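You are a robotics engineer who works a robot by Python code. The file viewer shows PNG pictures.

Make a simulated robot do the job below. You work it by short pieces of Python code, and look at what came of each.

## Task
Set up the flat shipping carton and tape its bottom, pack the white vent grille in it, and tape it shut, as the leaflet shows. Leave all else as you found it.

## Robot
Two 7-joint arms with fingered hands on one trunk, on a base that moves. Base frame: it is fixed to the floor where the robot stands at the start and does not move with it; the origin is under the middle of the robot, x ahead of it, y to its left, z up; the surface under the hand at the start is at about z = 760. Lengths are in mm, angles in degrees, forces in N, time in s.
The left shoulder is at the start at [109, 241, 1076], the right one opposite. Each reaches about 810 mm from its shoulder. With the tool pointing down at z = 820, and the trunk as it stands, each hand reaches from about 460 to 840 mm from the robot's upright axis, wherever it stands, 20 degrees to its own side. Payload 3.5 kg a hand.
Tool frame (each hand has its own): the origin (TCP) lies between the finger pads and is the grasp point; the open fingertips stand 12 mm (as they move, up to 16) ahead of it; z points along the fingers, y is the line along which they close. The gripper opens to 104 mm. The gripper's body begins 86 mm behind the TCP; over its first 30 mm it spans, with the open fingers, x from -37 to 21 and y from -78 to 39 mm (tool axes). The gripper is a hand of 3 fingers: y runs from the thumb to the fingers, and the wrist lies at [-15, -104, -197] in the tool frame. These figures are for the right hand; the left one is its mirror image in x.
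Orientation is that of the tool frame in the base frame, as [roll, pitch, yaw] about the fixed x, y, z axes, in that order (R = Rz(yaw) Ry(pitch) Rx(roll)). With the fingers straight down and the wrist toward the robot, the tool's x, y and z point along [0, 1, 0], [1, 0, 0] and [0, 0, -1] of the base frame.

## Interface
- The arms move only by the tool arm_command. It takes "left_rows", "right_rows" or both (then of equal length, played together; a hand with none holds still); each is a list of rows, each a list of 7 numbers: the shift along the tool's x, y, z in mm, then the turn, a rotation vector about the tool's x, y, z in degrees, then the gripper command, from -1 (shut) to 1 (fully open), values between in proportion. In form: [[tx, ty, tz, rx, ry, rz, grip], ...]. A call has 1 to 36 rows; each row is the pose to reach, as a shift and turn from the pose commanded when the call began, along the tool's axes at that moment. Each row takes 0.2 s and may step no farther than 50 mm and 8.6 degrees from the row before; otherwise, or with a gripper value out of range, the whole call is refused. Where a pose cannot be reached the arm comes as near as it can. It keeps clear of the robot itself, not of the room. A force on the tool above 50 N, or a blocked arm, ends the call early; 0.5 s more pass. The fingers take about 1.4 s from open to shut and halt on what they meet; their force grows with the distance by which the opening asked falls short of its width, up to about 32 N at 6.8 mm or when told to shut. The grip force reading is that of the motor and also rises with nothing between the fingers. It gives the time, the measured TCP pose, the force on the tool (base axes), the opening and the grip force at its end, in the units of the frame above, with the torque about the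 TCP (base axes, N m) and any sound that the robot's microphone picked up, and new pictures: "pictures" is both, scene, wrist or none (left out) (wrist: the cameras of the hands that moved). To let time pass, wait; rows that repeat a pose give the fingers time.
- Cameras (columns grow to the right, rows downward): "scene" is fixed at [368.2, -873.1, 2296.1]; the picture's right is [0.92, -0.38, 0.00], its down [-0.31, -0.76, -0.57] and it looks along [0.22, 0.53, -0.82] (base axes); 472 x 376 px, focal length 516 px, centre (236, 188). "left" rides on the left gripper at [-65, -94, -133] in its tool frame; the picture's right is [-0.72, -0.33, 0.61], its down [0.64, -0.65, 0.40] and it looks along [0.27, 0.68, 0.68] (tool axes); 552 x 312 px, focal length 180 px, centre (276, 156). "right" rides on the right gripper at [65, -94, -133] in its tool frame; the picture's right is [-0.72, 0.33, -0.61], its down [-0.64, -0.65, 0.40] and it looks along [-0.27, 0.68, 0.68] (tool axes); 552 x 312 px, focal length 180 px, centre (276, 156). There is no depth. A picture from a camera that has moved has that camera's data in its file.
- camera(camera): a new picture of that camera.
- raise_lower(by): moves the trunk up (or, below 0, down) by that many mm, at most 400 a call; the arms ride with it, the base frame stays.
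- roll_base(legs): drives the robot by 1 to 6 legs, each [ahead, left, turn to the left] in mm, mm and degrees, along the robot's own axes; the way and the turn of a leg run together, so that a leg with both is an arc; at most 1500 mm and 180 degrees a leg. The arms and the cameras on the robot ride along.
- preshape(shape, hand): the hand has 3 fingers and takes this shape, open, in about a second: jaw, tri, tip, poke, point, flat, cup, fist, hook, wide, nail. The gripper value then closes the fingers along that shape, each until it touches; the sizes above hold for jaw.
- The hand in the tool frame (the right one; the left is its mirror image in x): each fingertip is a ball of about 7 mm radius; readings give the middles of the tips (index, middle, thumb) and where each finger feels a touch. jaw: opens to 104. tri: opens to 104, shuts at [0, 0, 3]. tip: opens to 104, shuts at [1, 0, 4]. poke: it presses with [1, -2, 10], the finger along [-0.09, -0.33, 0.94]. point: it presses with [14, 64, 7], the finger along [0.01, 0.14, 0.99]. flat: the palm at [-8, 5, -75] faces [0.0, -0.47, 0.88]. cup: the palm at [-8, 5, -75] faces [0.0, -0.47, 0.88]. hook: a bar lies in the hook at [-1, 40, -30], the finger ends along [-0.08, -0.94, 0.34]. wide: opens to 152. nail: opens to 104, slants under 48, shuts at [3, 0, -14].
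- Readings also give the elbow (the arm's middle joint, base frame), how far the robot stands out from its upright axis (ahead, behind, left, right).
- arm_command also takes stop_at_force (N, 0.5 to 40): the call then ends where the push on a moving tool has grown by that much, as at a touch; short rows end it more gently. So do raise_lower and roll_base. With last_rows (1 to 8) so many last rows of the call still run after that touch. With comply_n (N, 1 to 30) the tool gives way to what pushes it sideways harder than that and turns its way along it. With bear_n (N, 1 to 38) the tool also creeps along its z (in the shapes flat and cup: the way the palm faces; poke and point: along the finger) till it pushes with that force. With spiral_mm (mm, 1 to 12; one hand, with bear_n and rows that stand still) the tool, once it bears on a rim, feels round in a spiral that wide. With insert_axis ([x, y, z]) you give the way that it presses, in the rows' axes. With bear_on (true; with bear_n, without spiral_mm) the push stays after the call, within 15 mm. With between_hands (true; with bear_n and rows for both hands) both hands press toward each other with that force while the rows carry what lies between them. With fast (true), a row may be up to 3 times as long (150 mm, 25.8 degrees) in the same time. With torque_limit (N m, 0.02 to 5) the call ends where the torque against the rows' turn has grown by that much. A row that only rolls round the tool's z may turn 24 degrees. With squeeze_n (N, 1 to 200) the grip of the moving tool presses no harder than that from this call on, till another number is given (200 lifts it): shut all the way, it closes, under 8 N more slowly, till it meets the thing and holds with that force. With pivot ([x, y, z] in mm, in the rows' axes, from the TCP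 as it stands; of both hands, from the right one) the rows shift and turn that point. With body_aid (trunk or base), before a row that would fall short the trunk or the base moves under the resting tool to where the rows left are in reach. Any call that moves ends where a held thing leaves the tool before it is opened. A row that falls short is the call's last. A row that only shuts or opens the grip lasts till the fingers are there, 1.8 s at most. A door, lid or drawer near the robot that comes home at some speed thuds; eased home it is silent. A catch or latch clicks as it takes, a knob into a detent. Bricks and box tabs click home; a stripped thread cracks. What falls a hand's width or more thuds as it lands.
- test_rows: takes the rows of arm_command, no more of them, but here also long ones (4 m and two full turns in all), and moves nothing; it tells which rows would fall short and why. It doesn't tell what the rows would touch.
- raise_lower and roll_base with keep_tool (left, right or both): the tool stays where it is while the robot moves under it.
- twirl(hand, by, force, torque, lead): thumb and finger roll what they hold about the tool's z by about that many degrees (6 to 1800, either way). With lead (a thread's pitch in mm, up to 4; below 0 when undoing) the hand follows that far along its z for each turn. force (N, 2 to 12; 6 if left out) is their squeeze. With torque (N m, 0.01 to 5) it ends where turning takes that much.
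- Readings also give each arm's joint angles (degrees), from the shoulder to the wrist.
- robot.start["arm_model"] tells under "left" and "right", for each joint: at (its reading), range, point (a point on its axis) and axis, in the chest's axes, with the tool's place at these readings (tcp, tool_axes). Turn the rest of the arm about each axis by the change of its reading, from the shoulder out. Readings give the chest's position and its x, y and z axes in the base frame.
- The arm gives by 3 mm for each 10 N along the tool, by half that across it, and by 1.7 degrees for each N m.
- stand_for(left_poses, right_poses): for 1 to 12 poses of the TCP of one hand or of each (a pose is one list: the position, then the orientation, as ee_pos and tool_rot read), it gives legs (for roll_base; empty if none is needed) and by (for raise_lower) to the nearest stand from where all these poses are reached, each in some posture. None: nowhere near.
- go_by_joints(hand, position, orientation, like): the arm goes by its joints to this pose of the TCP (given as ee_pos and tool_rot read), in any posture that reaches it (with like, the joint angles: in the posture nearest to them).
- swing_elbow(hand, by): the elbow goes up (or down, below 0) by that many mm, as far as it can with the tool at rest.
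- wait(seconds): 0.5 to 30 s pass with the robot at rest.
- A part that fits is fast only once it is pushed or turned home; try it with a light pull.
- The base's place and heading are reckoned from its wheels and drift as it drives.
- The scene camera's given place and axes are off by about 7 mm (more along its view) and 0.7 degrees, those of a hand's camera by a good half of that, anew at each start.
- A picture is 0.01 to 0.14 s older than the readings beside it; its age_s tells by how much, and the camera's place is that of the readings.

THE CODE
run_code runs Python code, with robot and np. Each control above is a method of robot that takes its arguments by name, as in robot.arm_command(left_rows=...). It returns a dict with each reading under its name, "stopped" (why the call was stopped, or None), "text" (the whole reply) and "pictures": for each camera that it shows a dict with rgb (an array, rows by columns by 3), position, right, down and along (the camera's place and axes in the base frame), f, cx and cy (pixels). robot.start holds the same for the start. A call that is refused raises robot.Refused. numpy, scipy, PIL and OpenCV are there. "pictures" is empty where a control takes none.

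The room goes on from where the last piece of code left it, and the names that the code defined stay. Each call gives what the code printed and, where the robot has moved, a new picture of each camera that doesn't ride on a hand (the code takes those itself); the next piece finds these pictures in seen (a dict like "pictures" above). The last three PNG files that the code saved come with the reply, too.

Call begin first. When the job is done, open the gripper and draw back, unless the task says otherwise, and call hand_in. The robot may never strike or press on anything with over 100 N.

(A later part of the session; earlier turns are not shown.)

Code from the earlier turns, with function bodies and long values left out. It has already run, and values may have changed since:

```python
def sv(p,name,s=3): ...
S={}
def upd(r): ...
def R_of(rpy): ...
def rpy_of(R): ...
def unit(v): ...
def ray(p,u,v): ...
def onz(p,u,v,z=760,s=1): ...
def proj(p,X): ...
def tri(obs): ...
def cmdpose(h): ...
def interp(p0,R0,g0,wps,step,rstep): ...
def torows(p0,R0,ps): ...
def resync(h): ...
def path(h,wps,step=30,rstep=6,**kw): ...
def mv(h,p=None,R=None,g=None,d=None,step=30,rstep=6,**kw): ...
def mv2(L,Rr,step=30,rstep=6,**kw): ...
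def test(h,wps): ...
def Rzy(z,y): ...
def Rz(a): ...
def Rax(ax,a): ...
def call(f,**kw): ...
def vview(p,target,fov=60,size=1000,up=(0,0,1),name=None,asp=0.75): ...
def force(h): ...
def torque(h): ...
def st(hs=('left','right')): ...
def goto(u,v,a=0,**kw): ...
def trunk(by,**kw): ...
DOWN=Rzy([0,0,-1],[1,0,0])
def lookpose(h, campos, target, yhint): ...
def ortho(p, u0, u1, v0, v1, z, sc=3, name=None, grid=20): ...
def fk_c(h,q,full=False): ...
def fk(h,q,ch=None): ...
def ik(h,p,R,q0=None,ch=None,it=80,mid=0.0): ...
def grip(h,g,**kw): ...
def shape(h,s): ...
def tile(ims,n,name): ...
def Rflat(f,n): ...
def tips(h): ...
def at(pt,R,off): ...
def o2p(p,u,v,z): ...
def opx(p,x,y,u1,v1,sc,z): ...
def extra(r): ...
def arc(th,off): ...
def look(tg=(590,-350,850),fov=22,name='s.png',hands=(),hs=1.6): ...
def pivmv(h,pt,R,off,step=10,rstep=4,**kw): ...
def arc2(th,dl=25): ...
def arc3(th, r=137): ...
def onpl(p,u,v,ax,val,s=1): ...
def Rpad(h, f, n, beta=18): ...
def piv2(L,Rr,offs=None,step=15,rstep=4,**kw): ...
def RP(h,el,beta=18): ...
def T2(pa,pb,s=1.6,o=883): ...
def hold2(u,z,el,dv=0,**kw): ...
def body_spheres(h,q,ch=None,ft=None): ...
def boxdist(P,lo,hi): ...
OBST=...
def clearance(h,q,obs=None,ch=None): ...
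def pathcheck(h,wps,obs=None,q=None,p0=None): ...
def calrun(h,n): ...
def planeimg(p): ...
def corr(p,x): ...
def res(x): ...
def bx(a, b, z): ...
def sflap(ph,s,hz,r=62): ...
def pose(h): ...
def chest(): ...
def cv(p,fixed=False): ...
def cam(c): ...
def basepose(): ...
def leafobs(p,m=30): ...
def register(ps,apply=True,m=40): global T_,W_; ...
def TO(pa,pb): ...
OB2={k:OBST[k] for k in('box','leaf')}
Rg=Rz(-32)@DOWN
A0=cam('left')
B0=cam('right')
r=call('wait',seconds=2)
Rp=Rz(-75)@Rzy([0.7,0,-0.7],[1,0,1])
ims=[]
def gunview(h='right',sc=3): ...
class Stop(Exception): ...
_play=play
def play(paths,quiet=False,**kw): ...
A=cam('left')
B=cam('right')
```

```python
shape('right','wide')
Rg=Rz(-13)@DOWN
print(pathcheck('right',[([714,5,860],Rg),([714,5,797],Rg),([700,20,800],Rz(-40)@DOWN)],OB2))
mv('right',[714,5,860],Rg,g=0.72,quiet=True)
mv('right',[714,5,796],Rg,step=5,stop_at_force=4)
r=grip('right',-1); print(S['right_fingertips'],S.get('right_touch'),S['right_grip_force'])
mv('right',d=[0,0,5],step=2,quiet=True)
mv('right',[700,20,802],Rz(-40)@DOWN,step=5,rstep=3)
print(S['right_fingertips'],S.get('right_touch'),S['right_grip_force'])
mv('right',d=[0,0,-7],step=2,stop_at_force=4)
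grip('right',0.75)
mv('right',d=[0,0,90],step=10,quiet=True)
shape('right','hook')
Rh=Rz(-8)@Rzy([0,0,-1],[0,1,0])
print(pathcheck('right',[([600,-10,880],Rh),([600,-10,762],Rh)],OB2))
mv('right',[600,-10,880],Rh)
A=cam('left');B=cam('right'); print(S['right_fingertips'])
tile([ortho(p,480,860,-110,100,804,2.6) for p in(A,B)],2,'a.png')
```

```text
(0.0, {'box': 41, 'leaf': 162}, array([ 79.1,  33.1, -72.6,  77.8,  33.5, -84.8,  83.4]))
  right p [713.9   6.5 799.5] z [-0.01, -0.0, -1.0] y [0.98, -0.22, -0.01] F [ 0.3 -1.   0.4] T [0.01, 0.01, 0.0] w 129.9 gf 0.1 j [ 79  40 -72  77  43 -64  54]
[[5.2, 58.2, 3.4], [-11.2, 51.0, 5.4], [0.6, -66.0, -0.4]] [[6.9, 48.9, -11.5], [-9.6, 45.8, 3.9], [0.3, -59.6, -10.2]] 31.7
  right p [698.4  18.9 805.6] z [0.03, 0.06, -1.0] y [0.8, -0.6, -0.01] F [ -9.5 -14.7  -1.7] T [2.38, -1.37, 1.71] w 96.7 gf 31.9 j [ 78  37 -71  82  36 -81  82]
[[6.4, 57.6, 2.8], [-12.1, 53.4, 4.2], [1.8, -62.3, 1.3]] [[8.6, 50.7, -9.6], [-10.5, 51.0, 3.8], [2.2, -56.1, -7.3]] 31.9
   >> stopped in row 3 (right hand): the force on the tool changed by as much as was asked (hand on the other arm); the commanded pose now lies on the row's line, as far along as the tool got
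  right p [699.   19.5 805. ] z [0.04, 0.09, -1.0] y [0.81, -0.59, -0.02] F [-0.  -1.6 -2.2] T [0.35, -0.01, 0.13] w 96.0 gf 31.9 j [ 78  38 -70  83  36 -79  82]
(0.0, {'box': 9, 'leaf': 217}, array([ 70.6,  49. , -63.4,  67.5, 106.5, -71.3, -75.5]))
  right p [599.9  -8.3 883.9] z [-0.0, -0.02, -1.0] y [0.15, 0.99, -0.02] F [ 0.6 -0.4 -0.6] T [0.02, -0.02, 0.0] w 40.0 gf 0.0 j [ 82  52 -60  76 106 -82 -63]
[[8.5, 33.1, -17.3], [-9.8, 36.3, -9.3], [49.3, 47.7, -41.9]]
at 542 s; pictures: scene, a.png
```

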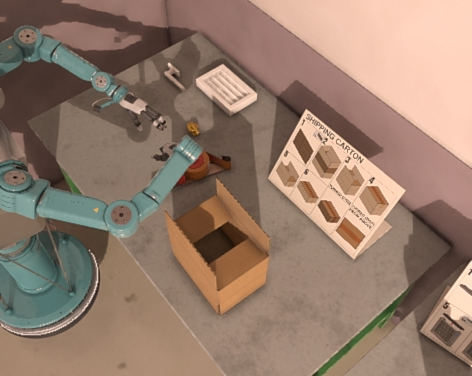

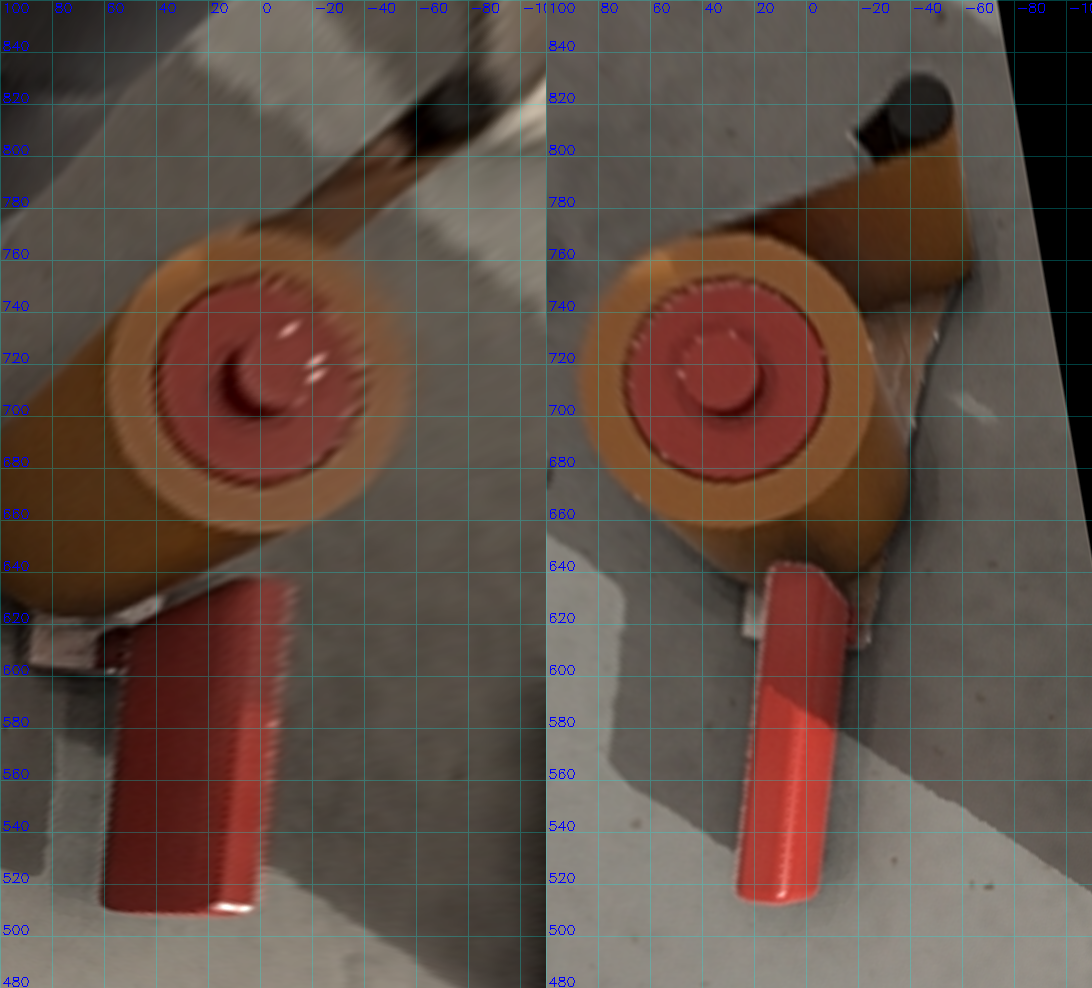

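```python
CHK=dict(on=True,arm=10,obs={},m=10)
def armarm(qL,qR,ch=None,ftL=None,ftR=None):
    P,r,t=body_spheres('left',qL,ch,ftL);Q,s,u=body_spheres('right',qR,ch,ftR)
    D=np.linalg.norm(P[:,None]-Q[None],axis=2)-r[:,None]-s[None]; i,j=np.unravel_index(D.argmin(),D.shape)
    return float(D[i,j]),t[i],u[j]
def precheck(paths):
    q={h:np.array(S[h+'_joint angles'],float) for h in('left','right')}; n=len(next(iter(paths.values())))
    d0=armarm(q['left'],q['right'])[0]
    for i in sorted(set(list(range(0,n,max(1,n//8)))+[n-1])):
        for h,ps in paths.items():
            q[h],e1,e2=ik(h,ps[i][0],ps[i][1],q[h],it=25)
            P,r,t=body_spheres(h,q[h])
            for k,b in CHK['obs'].items():
                d=boxdist(P,*b)-r
                if d.min()<CHK['m']: raise Stop(f'{h} {t[d.argmin()]} near {k}: {d.min():.0f} row {i}/{n}')
        d=armarm(q['left'],q['right'])
        if d[0]<min(CHK['arm'],d0-2): raise Stop(f'arms close {d} row {i}/{n}')
def play(paths,quiet=False,check=True,**kw):
    if check and CHK['on']: precheck(paths)
    r=_play(paths,quiet,**kw)
    if r['stopped'] and ('left the tool' in r['text'] or 'stop_at_force' not in kw and 'torque_limit' not in kw): raise Stop(str(r['stopped']))
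    return r
print(armarm(S['left_joint angles'],S['right_joint angles']))
Rh=Rz(-5.5)@Rzy([0,0,-1],[0,1,0])
for pp in([601,0,880],[601,0,762],[599,-22,762]):
    q=ik('right',pp,Rh)[0]; P,r,t=body_spheres('right',q); d=boxdist(P,*OBST['box'])-r; print(d.min(),t[d.argmin()],P[d.argmin()],armarm(S['left_joint angles'],q))
```

```text
(92.32293930413186, 'fing', 'fing')
17.84259493771907 fore [ 425.4 -145.4 1053.5] (85.17329979866821, 'fing', 'fing')
27.270073564620986 fore [ 423.5 -135.2  983.8] (116.75709513064186, 'fing', 'palm')
17.227241377292074 fore [ 420.2 -145.8  985.4] (136.64949040903224, 'fing', 'palm')
at 542 s; pictures: none, as the robot has not moved
```

```python
CHK['obs']={'box':OBST['box'],'leaf':OBST['leaf']}
mv('right',[601,0,820],Rh,step=10,quiet=True)
mv('right',[601,0,758],Rh,step=3,stop_at_force=4)
p0=pose('right')[0]
mv('right',[601,0,p0[2]+1.5],Rh,quiet=True)
A0=cam('left');B0=cam('right')
mv('right',[599.5,-16,p0[2]+1.5],Rh,step=2,stop_at_force=5)
A=cam('left');B=cam('right')
tile([vview(p,[610,0,800],55,800)['rgb'] for p in(A0,A,B0,B)],2,'a.png')
```

```text
right p [600.4  -1.1 760.1] z [-0.01, -0.02, -1.0] y [0.1, 0.99, -0.02] F [-0.2 -0.4  0.1] T [0.0, 0.01, 0.03] w 40.0 gf 0.1 j [ 70  47 -62  66 104 -73 -76]
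  right p [597.8 -16.1 763.8] z [-0.01, -0.02, -1.0] y [0.1, 0.99, -0.02] F [0.6 0.9 0.6] T [-0.02, -0.03, -0.02] w 40.0 gf 0.0 j [ 70  48 -62  65 105 -75 -78]
at 553 s; pictures: scene, a.png
```

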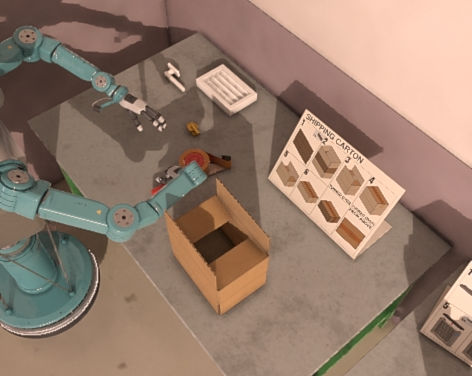

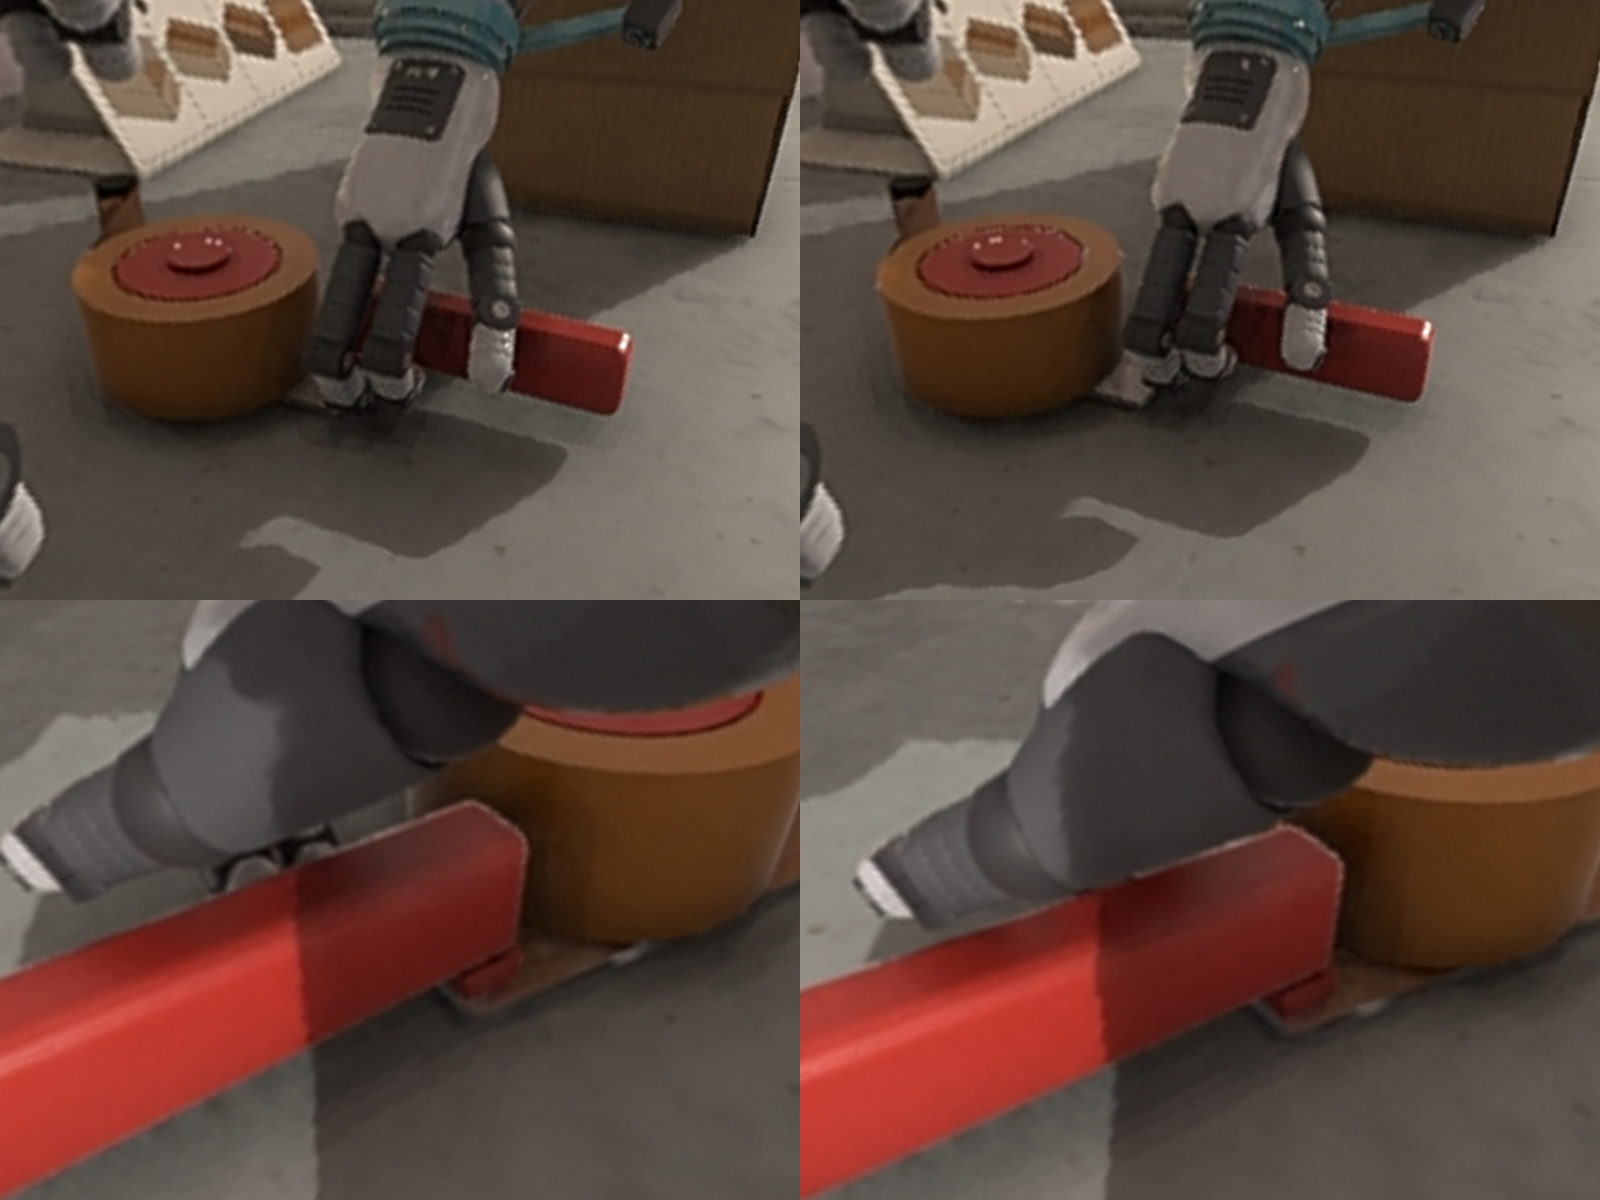

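```python
mv('right',d=[1,14,2],step=4,quiet=True)
mv('right',d=[0,0,110],step=15,quiet=True)
mv('left',[560,330,930],Rz(-55)@Rzy([0.4,0,-0.86],[1,0,1]),quiet=True)
shape('right','wide')
Rg=Rz(-30)@DOWN
mv('right',[704,20,880],Rg,g=0.72)
B=cam('right'); ortho(B,600,860,-100,100,814,3.5,'a.png')
```

```text
right p [703.2  20.5 880.7] z [-0.0, -0.01, -1.0] y [0.86, -0.51, 0.0] F [0.1 0.2 0. ] T [0.0, 0.01, -0.01] w 132.0 gf 0.0 j [ 86  36 -69  83  40 -88  71]
at 566 s; pictures: scene, a.png
```

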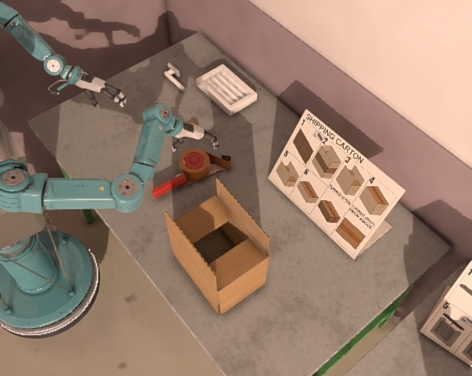

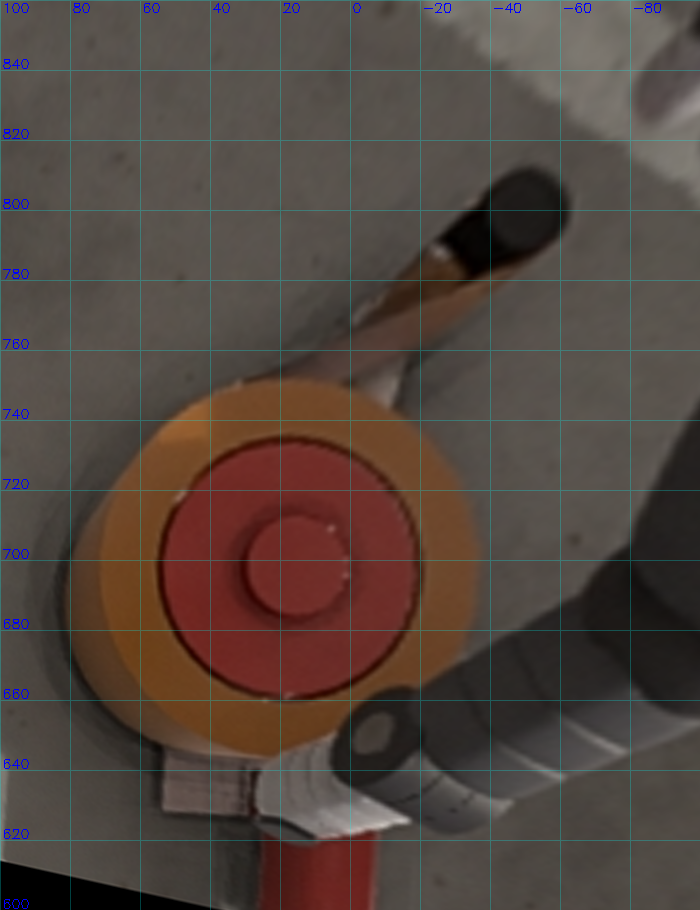

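```python
yv=Rz(-36)@np.array([1,0,0.]); Rg=Rzy(np.array([0,0,-1])+np.tan(np.radians(7))*yv,yv)
mv('right',[698,17,850],Rg,step=10,quiet=True)
mv('right',[698,17,795],Rg,step=4,stop_at_force=4)
r=grip('right',-1); print(S['right_fingertips'],S.get('right_touch'),S['right_grip_force'])
mv('right',d=[0,0,12],step=2)
print(S['right_fingertips'],S.get('right_touch'),S['right_grip_force'])
goto(-200,380,0); st('right')
B=cam('right'); A=cam('left'); register([A,B])
ortho(cam('scene'),250,650,-100,300,762,2,'a.png'); sv(B,'b.png',2)
```

```text
right p [695.4  15.  797.5] z [0.09, -0.09, -0.99] y [0.8, -0.59, 0.13] F [ 1.1 -0.2 -0.7] T [-0.06, 0.01, 0.01] w 132.0 gf 0.0 j [ 78  36 -76  84  26 -84  86]
[[6.1, 61.8, 0.6], [-11.0, 52.9, 4.3], [0.0, -71.8, -5.3]] [[6.4, 51.1, -9.8], [-10.1, 46.3, 3.0], None] 6.0
  right p [697.1  15.2 807.2] z [0.09, -0.09, -0.99] y [0.8, -0.59, 0.13] F [-0.2 -0.5 -3.6] T [-0.02, -0.03, 0.01] w 116.1 gf 12.5 j [ 78  36 -75  85  26 -85  85]
[[6.4, 55.6, 4.2], [-11.6, 51.8, 4.6], [-0.1, -67.2, -3.2]] [[6.6, 49.4, -1.4], [-10.4, 45.8, 4.1], [0.9, -56.2, -14.6]] 12.5
base [-207.8  378.1    0.2]
  right p [454.2 102.3 808.8] z [0.09, -0.09, -0.99] y [0.8, -0.59, 0.13] F [ 0.9  0.9 -0.1] T [0.1, 0.05, -0.02] w 96.9 gf 32.1 j [ 79  36 -75  85  27 -85  85]
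register n [55, 79] shift [7.64, -3.06, 0.05] sd [2.72, 2.5, 0.14] med px 0.21
at 580 s; pictures: scene, a.png, b.png
```

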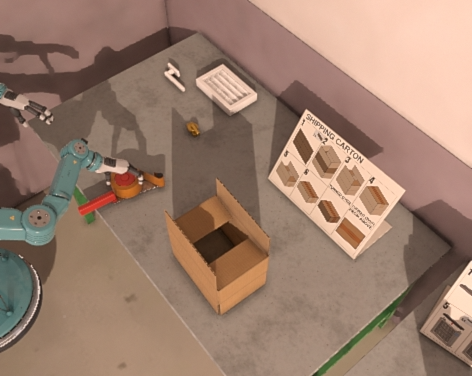

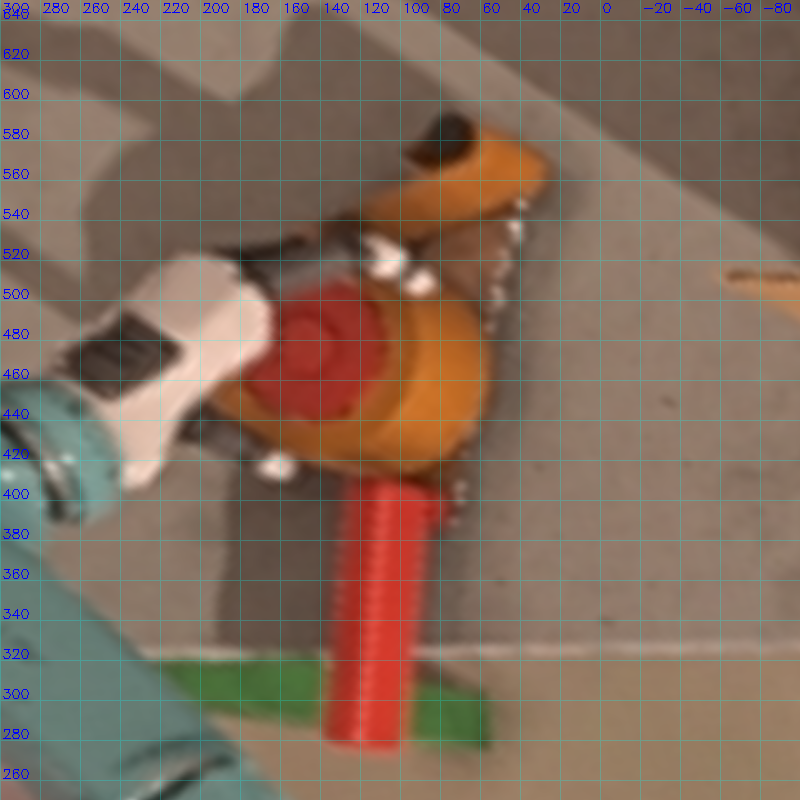

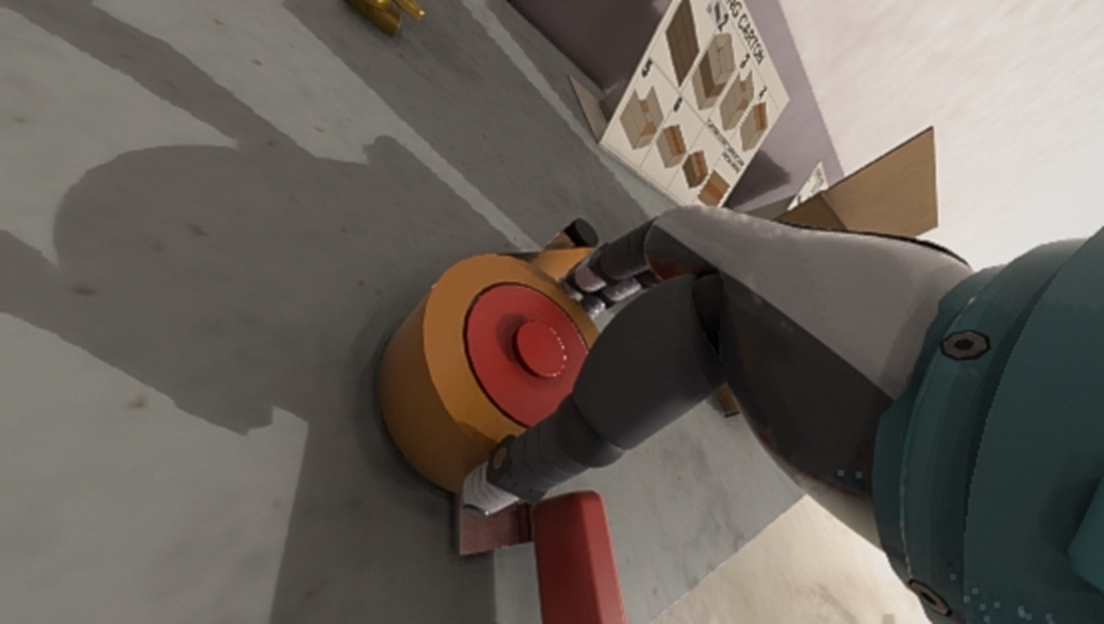

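```python
def shut(h,g=-1,n=4,**kw):
    last=None
    for i in range(n):
        p,R=cmdpose(h); play({h:[(p,R,g)]*4},quiet=True,check=False,**kw)
        if S[h+'_grip_force']>30 and i>0: break
    print('  grip',S[h+'_gripper_width'],S[h+'_grip_force'],S[h+'_fingertips'],S.get(h+'_touch'))
print(S['right_fingertips'],S.get('right_touch'))
mv('right',d=[-64,0,-3],step=6)
grip('right',0.75)
mv('right',d=[0,0,80],step=10,quiet=True)
goto(-300,380,0)
shape('right','hook')
Rh=Rz(-4)@Rzy([0,0,-1],[0,1,0])
mv('right',[300,70,880],Rh)
print(pathcheck('left',[([330,290,880],Rz(-75)@Rzy([0.5,0,-0.86],[1,0,1]))]))
mv('left',[330,290,880],Rz(-75)@Rzy([0.5,0,-0.86],[1,0,1]))
A=cam('left');B=cam('right')
tile([ortho(p,180,540,-20,200,804,2.6) for p in(A,B)],2,'a.png')
```

```text
[[5.7, 57.5, 3.6], [-9.6, 54.6, 5.5], [0.6, -60.4, 1.0]] [[7.1, 52.7, 0.4], [-9.3, 49.5, 3.8], [2.4, -52.1, -11.1]]
  right p [399.1 101.6 809. ] z [0.09, -0.08, -0.99] y [0.8, -0.59, 0.12] F [ 3.1 -0.1  3.9] T [0.18, 0.13, -0.08] w 96.7 gf 32.2 j [ 74  44 -74 103  25 -93  91]
base [-301.5  381.1    0.3]
  right p [299.4  68.6 880.7] z [0.0, 0.01, -1.0] y [0.07, 1.0, 0.01] F [0.6 0.2 0.2] T [-0.02, 0.01, 0.02] w 39.8 gf 0.0 j [ 86  43 -61  55 106 -89 -76]
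(0.0, {'table': 80, 'box': 454, 'leaf': 660, 'gun': 268}, array([ 89.5,  13.1, -88.3,  60.6, 135.8, -30.3, -63.6]))
  left p [329.6 290.9 882.3] z [0.13, -0.48, -0.87] y [0.23, -0.84, 0.5] F [ 1.1  0.3 -0.2] T [-0.02, 0.01, 0.02] w 94.4 gf 0.0 j [ 90  13 -89  61 137 -30 -64]
at 599 s; pictures: scene, a.png
```

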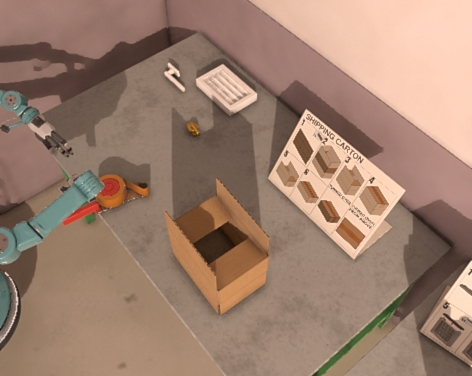

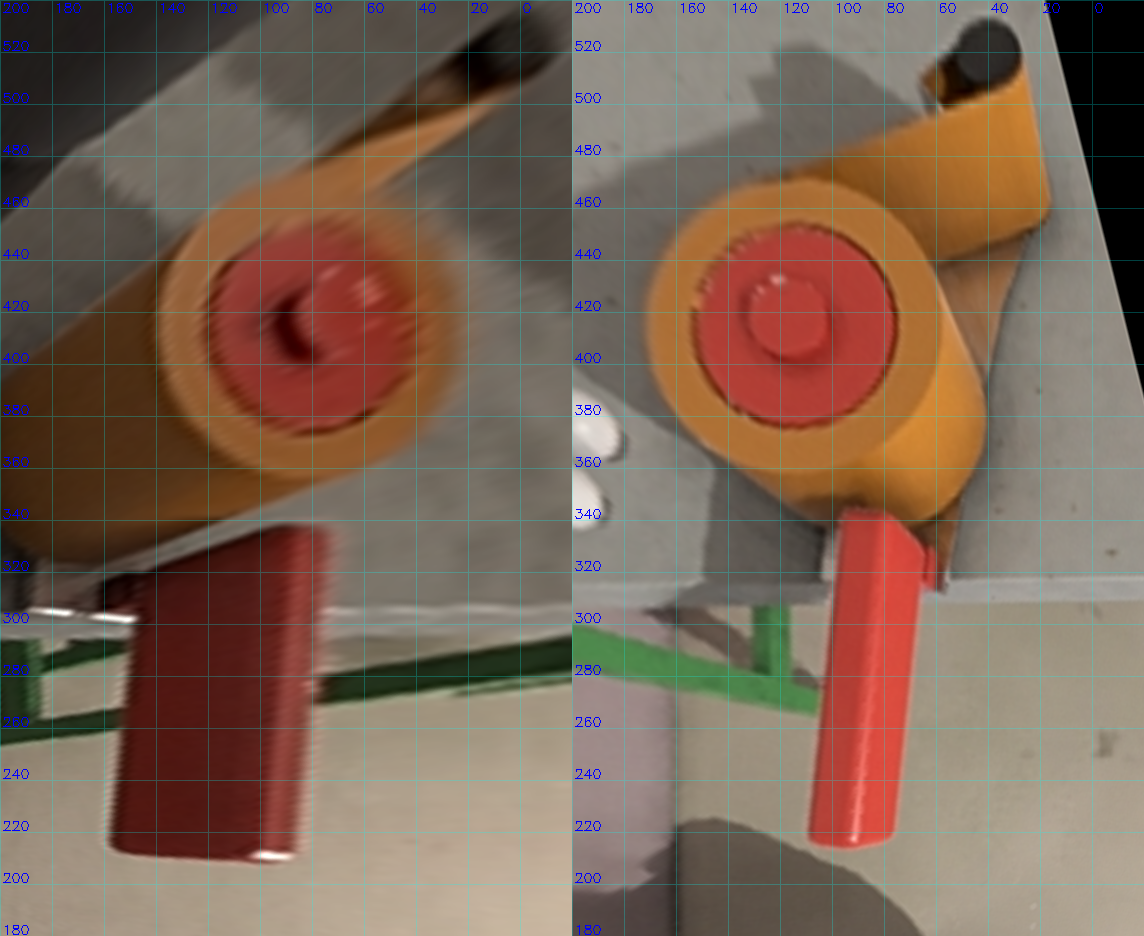

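```python
Rh=Rz(-5.3)@Rzy([0,0,-1],[0,1,0]); yb=Rh[:,1]; Hc=np.array([300,89,790.])
mv('right',Hc-5*yb+[0,0,20],Rh,step=10,quiet=True)
mv('right',Hc-5*yb+[0,0,-41],Rh,step=3,stop_at_force=2)
z=pose('right')[0][2]-790
mv('right',Hc-22*yb+[0,0,z+1],Rh,step=2,stop_at_force=2.5)
A0=cam('left');B0=cam('right')
for g in (0.6,0.3,0):
    grip('right',g); print(g,S['right_fingertips'],S.get('right_touch'),S['right_grip_force'],force('right'))
A=cam('left');B=cam('right')
tile([vview(p,[310,90,800],55,800)['rgb'] for p in(A0,A,B0,B)],2,'a.png')
```

```text
>> stopped in row 21 (right hand): the force on the tool changed by as much as was asked; the commanded pose now lies on the row's line, as far along as the tool got
  right p [300.5  83.8 755.7] z [-0.0, 0.0, -1.0] y [0.09, 1.0, 0.0] F [-0.   1.5  0.1] T [-0.02, -0.0, 0.01] w 39.8 gf 0.1 j [ 76  37 -63  46 106 -78 -86]
  right p [298.1  66.3 757.1] z [0.01, -0.0, -1.0] y [0.09, 1.0, -0.0] F [0.5 0.8 0.4] T [-0.02, -0.02, -0.02] w 39.8 gf 0.0 j [ 75  39 -62  46 105 -78 -88]
0.6 [[7.0, 20.5, -24.8], [-9.7, 21.6, -20.1], [45.0, 50.7, -41.4]] [None, [-12.3, 14.8, -16.6], None] 3.7 [ 0.8  0.5 -0.2]
0.3 [[6.3, 15.4, -29.0], [-9.6, 17.6, -22.7], [45.9, 49.9, -41.8]] [[1.5, 7.5, -26.1], [-13.2, 11.1, -18.8], None] 1.0 [ 0.4  0.5 -0.6]
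0 [[6.2, 9.5, -36.2], [-9.9, 12.0, -26.3], [39.5, 52.4, -43.1]] [[2.5, 1.7, -35.1], [-14.7, 3.6, -25.4], None] 4.7 [ 0.9  0.  -0.4]
at 615 s; pictures: scene, a.png
```

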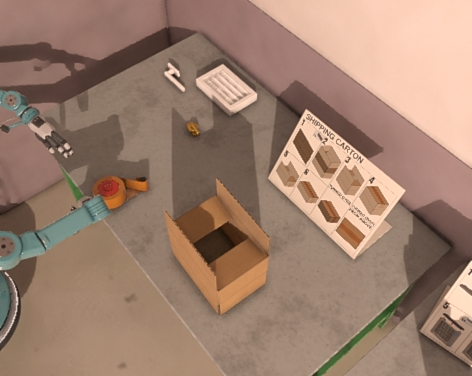

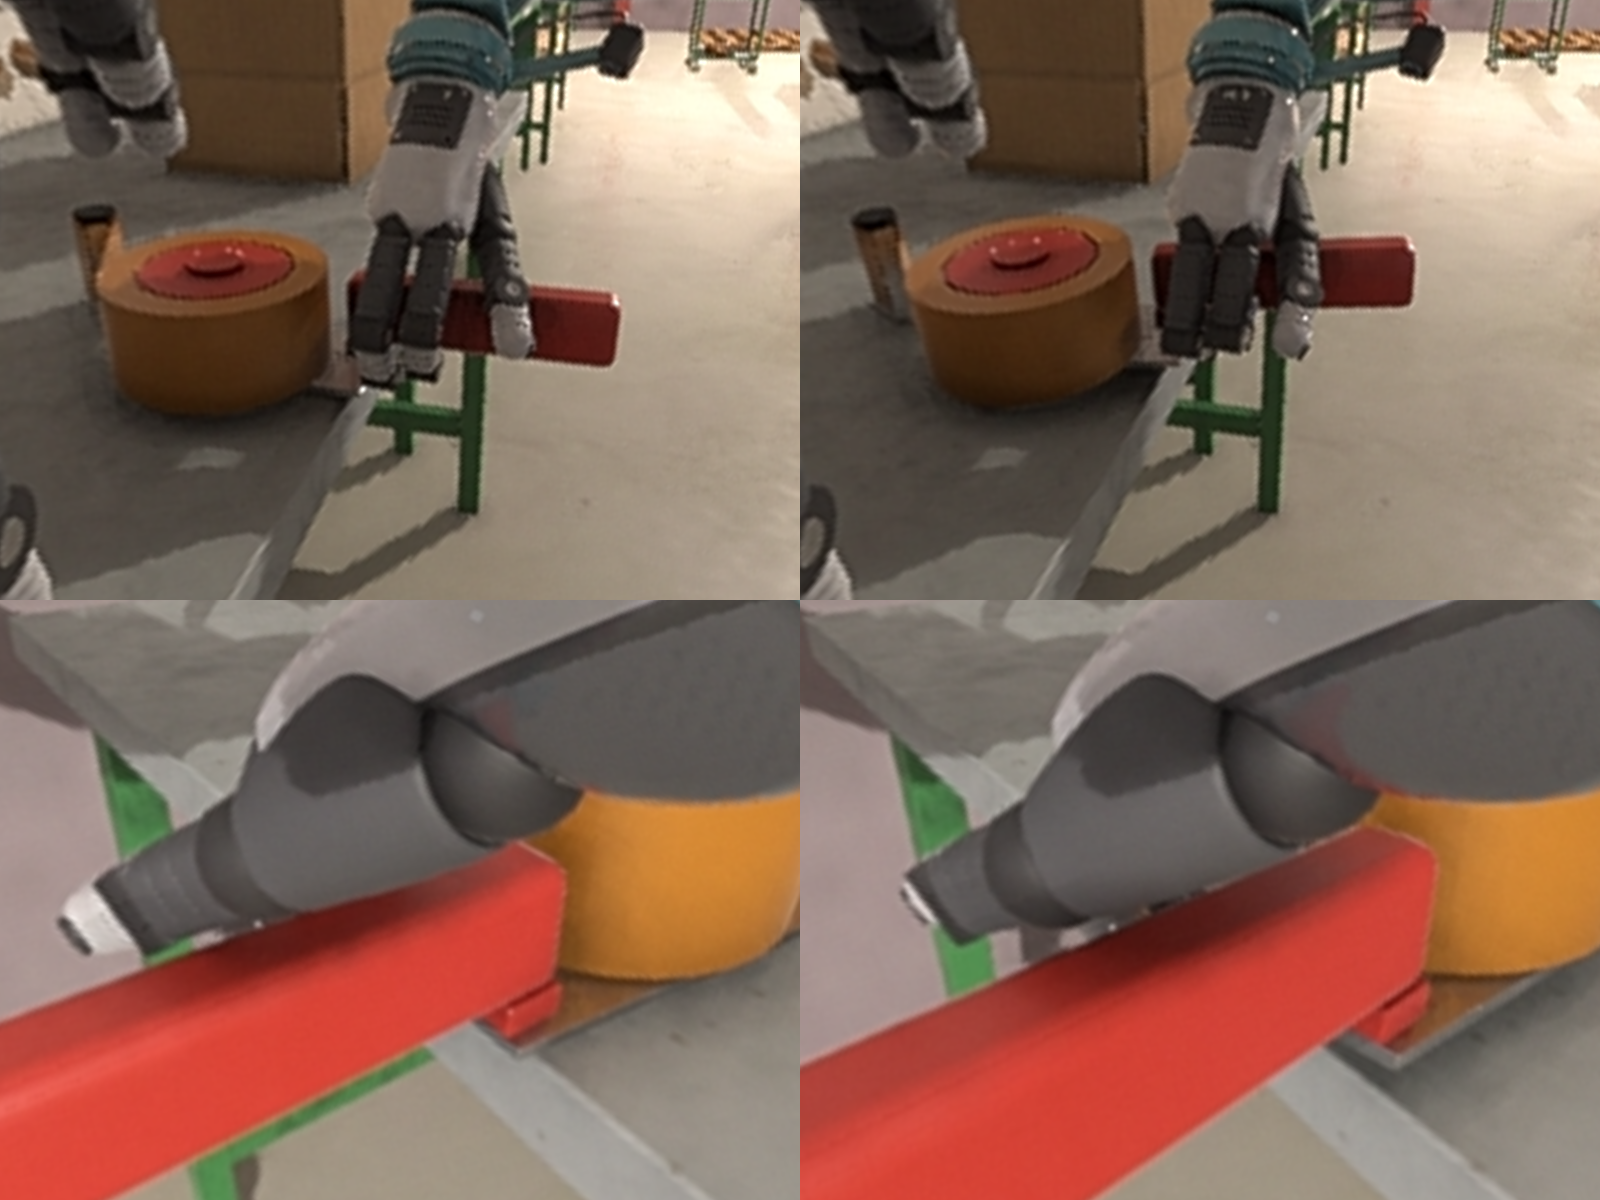

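```python
for g in (0.3,0.6,1.0): grip('right',g)
mv('right',d=yb*10,step=3,quiet=True)
mv('right',d=[0,0,120],step=6,quiet=True)
shape('right','jaw')
mv('right',[300,70,880],Rh,quiet=True)
A=cam('left');B=cam('right')
tile([ortho(p,180,540,-20,200,804,2.6) for p in(A,B)],2,'a.png')
```

```text
at 627 s; pictures: scene, a.png
```

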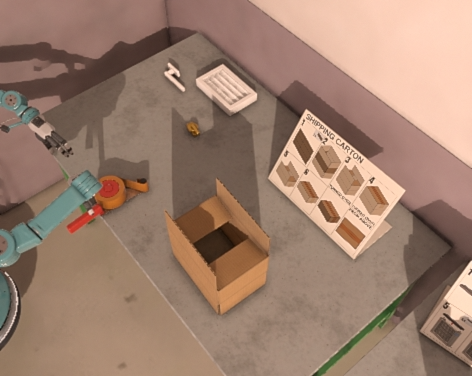

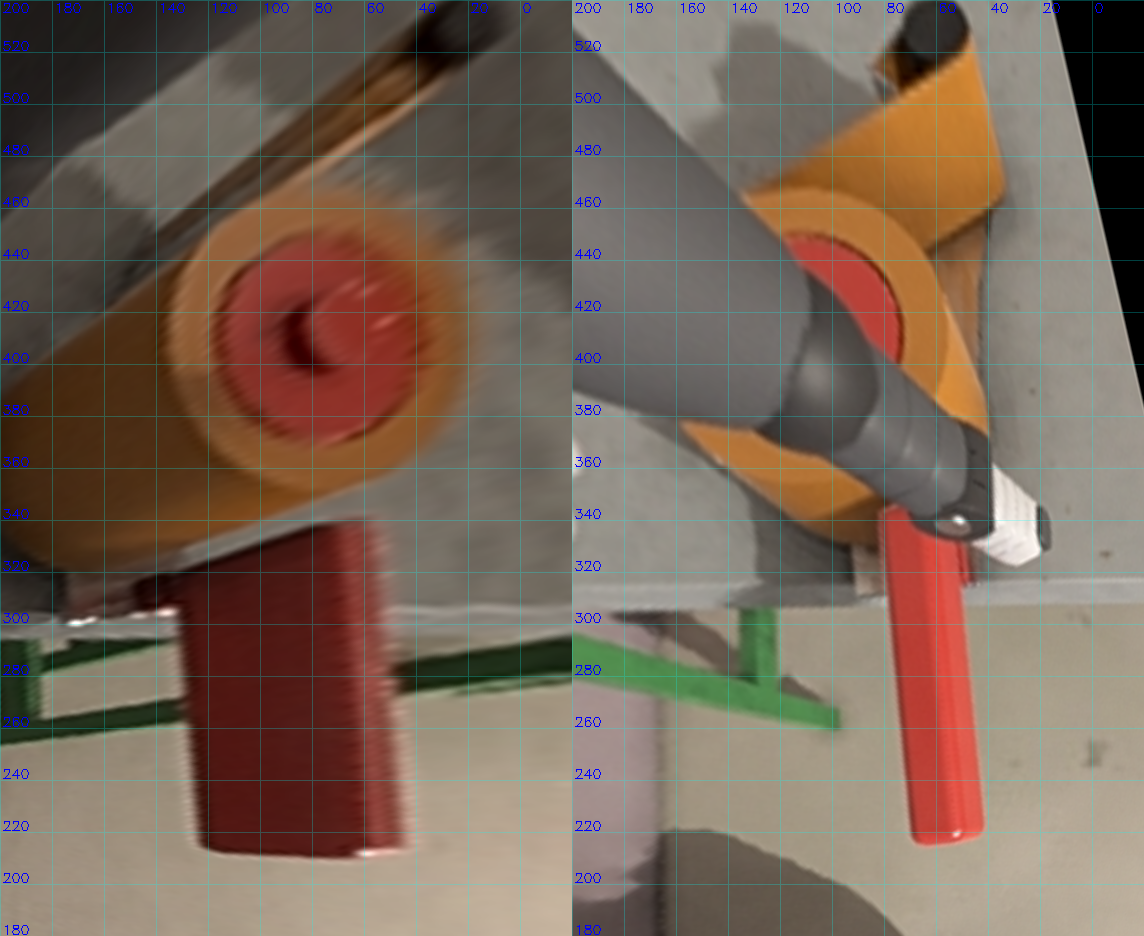

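```python
Rh=Rz(5.8)@Rzy([0,0,-1],[0,1,0]); yb=Rh[:,1]; Hc=np.array([298,65.5,790.])
mv('right',Hc-6*yb+[0,0,30],Rh,step=10,quiet=True)
mv('right',Hc-6*yb+[0,0,-66],Rh,step=3,stop_at_force=2)
mv('right',d=[0,0,1],quiet=True)
A0=cam('left');B0=cam('right')
for g in (0,-0.6,-1):
    grip('right',g); print(g,S['right_fingertips'],S.get('right_touch'),S['right_grip_force'],force('right'))
A=cam('left');B=cam('right')
tile([vview(p,[300,70,790],55,800)['rgb'] for p in(A0,A,B0,B)],2,'a.png')
```

```text
>> stopped in row 31 (right hand): the force on the tool changed by as much as was asked; the commanded pose now lies on the row's line, as far along as the tool got
  right p [297.3  59.2 732.7] z [0.01, -0.0, -1.0] y [-0.1, 0.99, -0.0] F [-0.2  0.8  0.7] T [0.02, 0.02, -0.01] w 103.4 gf 0.1 j [  81   25  -66   16  106  -88 -112]
0 [[5.6, 33.0, 3.8], [-10.3, 34.3, 3.3], [0.2, -33.7, 3.3]] [None, [-13.1, 12.1, -17.0], None] 0.0 [1.2 0.6 0.4]
-0.6 [[6.2, 17.1, 4.3], [-11.1, 17.6, 3.8], [0.4, -18.2, 3.2]] [None, [-13.1, 12.1, -17.0], None] 0.1 [0.2 0.4 0. ]
-1 [[5.8, 4.3, 4.2], [-11.2, 0.7, 2.2], [-0.4, -3.0, 0.6]] [[8.6, 13.7, -39.3], None, None] 31.8 [-0.6 -0.2 -0.1]
at 643 s; pictures: scene, a.png
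```

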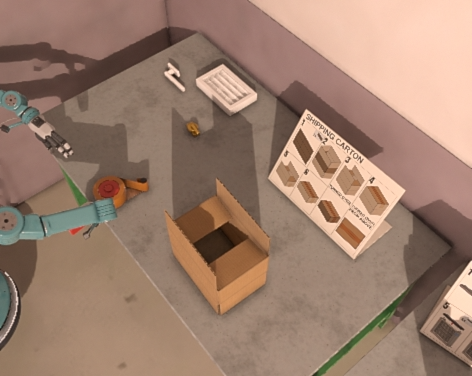

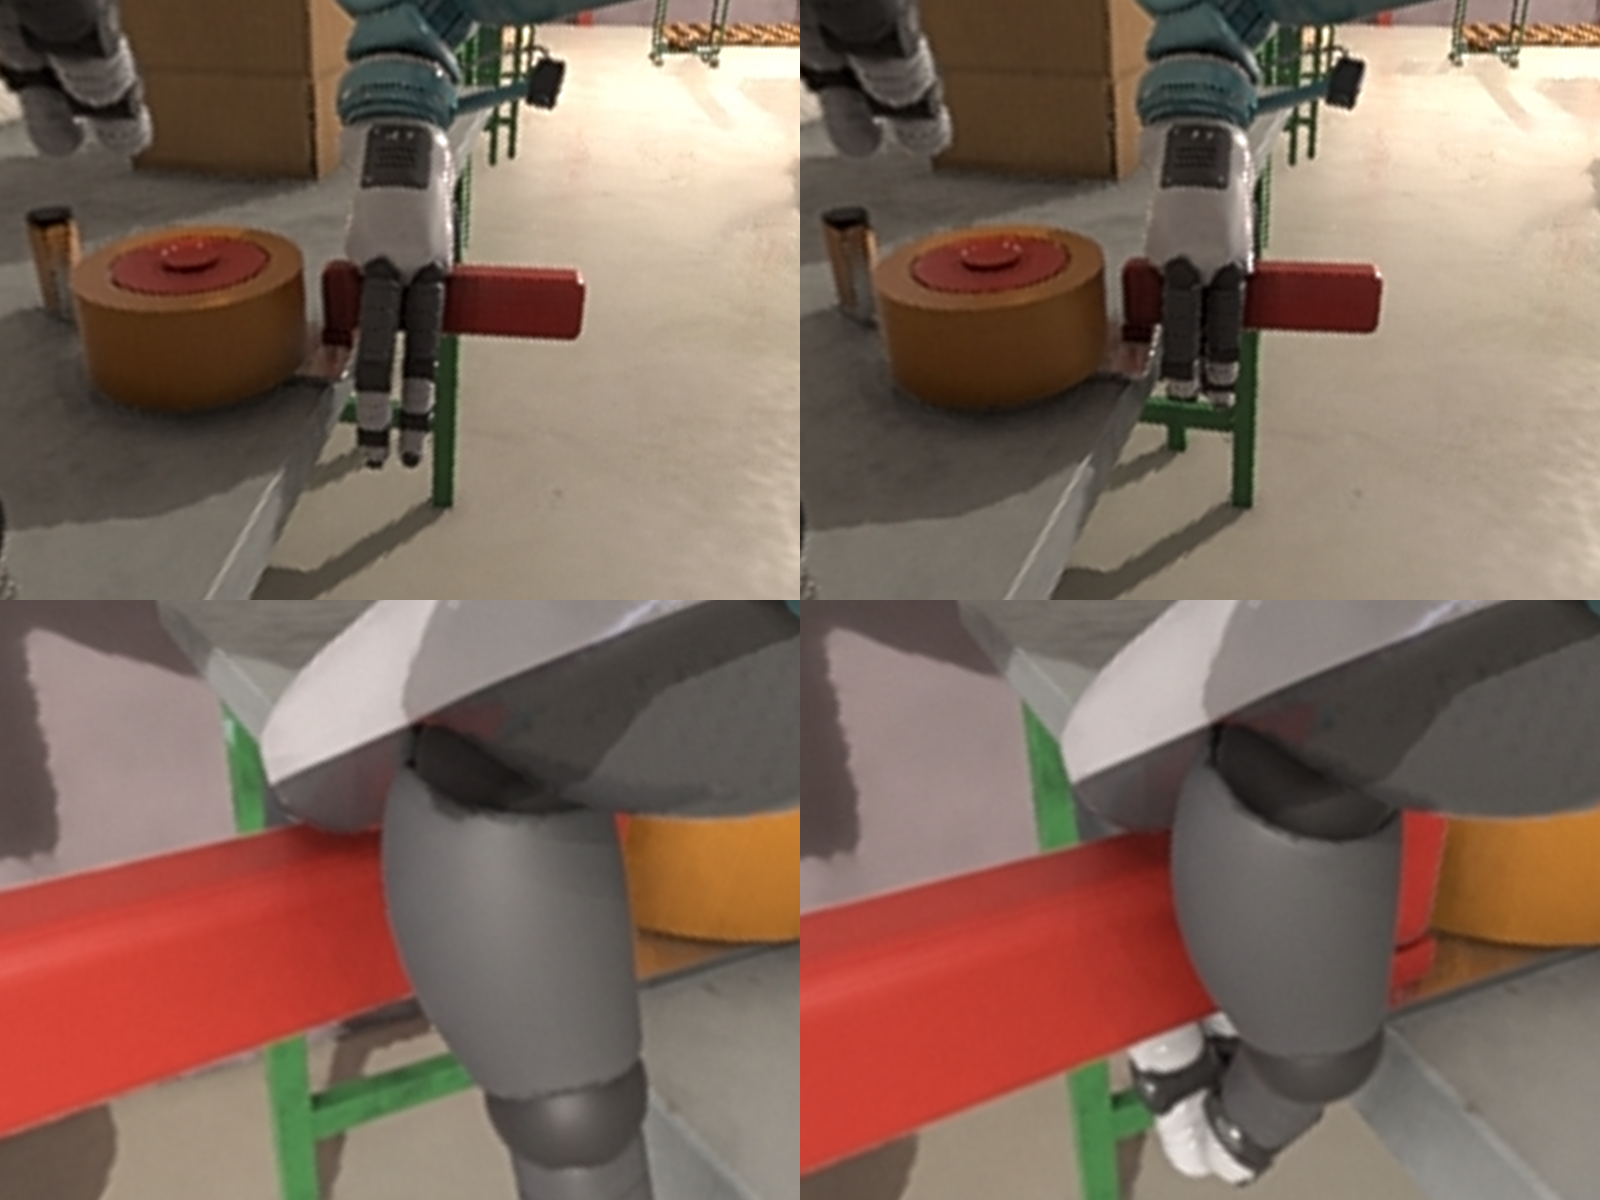

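```python
try:
    shape('right','fist')
except Exception as e: print('ERR',e)
call('wait',seconds=1.5)
print(S['right_fingertips'],S.get('right_touch'),S['right_grip_force'],force('right'),torque('right'))
A0=cam('left');B0=cam('right')
shut('right',-1,2); print(force('right'),torque('right'))
A=cam('left');B=cam('right')
tile([vview(p,[300,70,790],55,800)['rgb'] for p in(A0,A,B0,B)],2,'a.png')
```

```text
[[5.2, -10.6, -47.1], [-11.4, -7.7, -48.5], [24.5, 11.1, -18.1]] [[4.5, -10.0, -49.4], [-10.5, -13.2, -50.1], [10.4, -22.7, -55.3]] 0.0 [ 0.2  0.  -4.7] [0.1 0.3 0. ]
  grip 0.0 0.0 [[4.4, -10.7, -47.7], [-10.4, -8.1, -47.1], [25.3, 12.2, -17.0]] [[3.8, -10.5, -48.9], [-8.1, -11.8, -50.4], [12.6, -22.1, -55.8]]
[ 0.2 -0.6  0.3] [0.2 0.4 0. ]
at 655 s; pictures: scene, a.png
```

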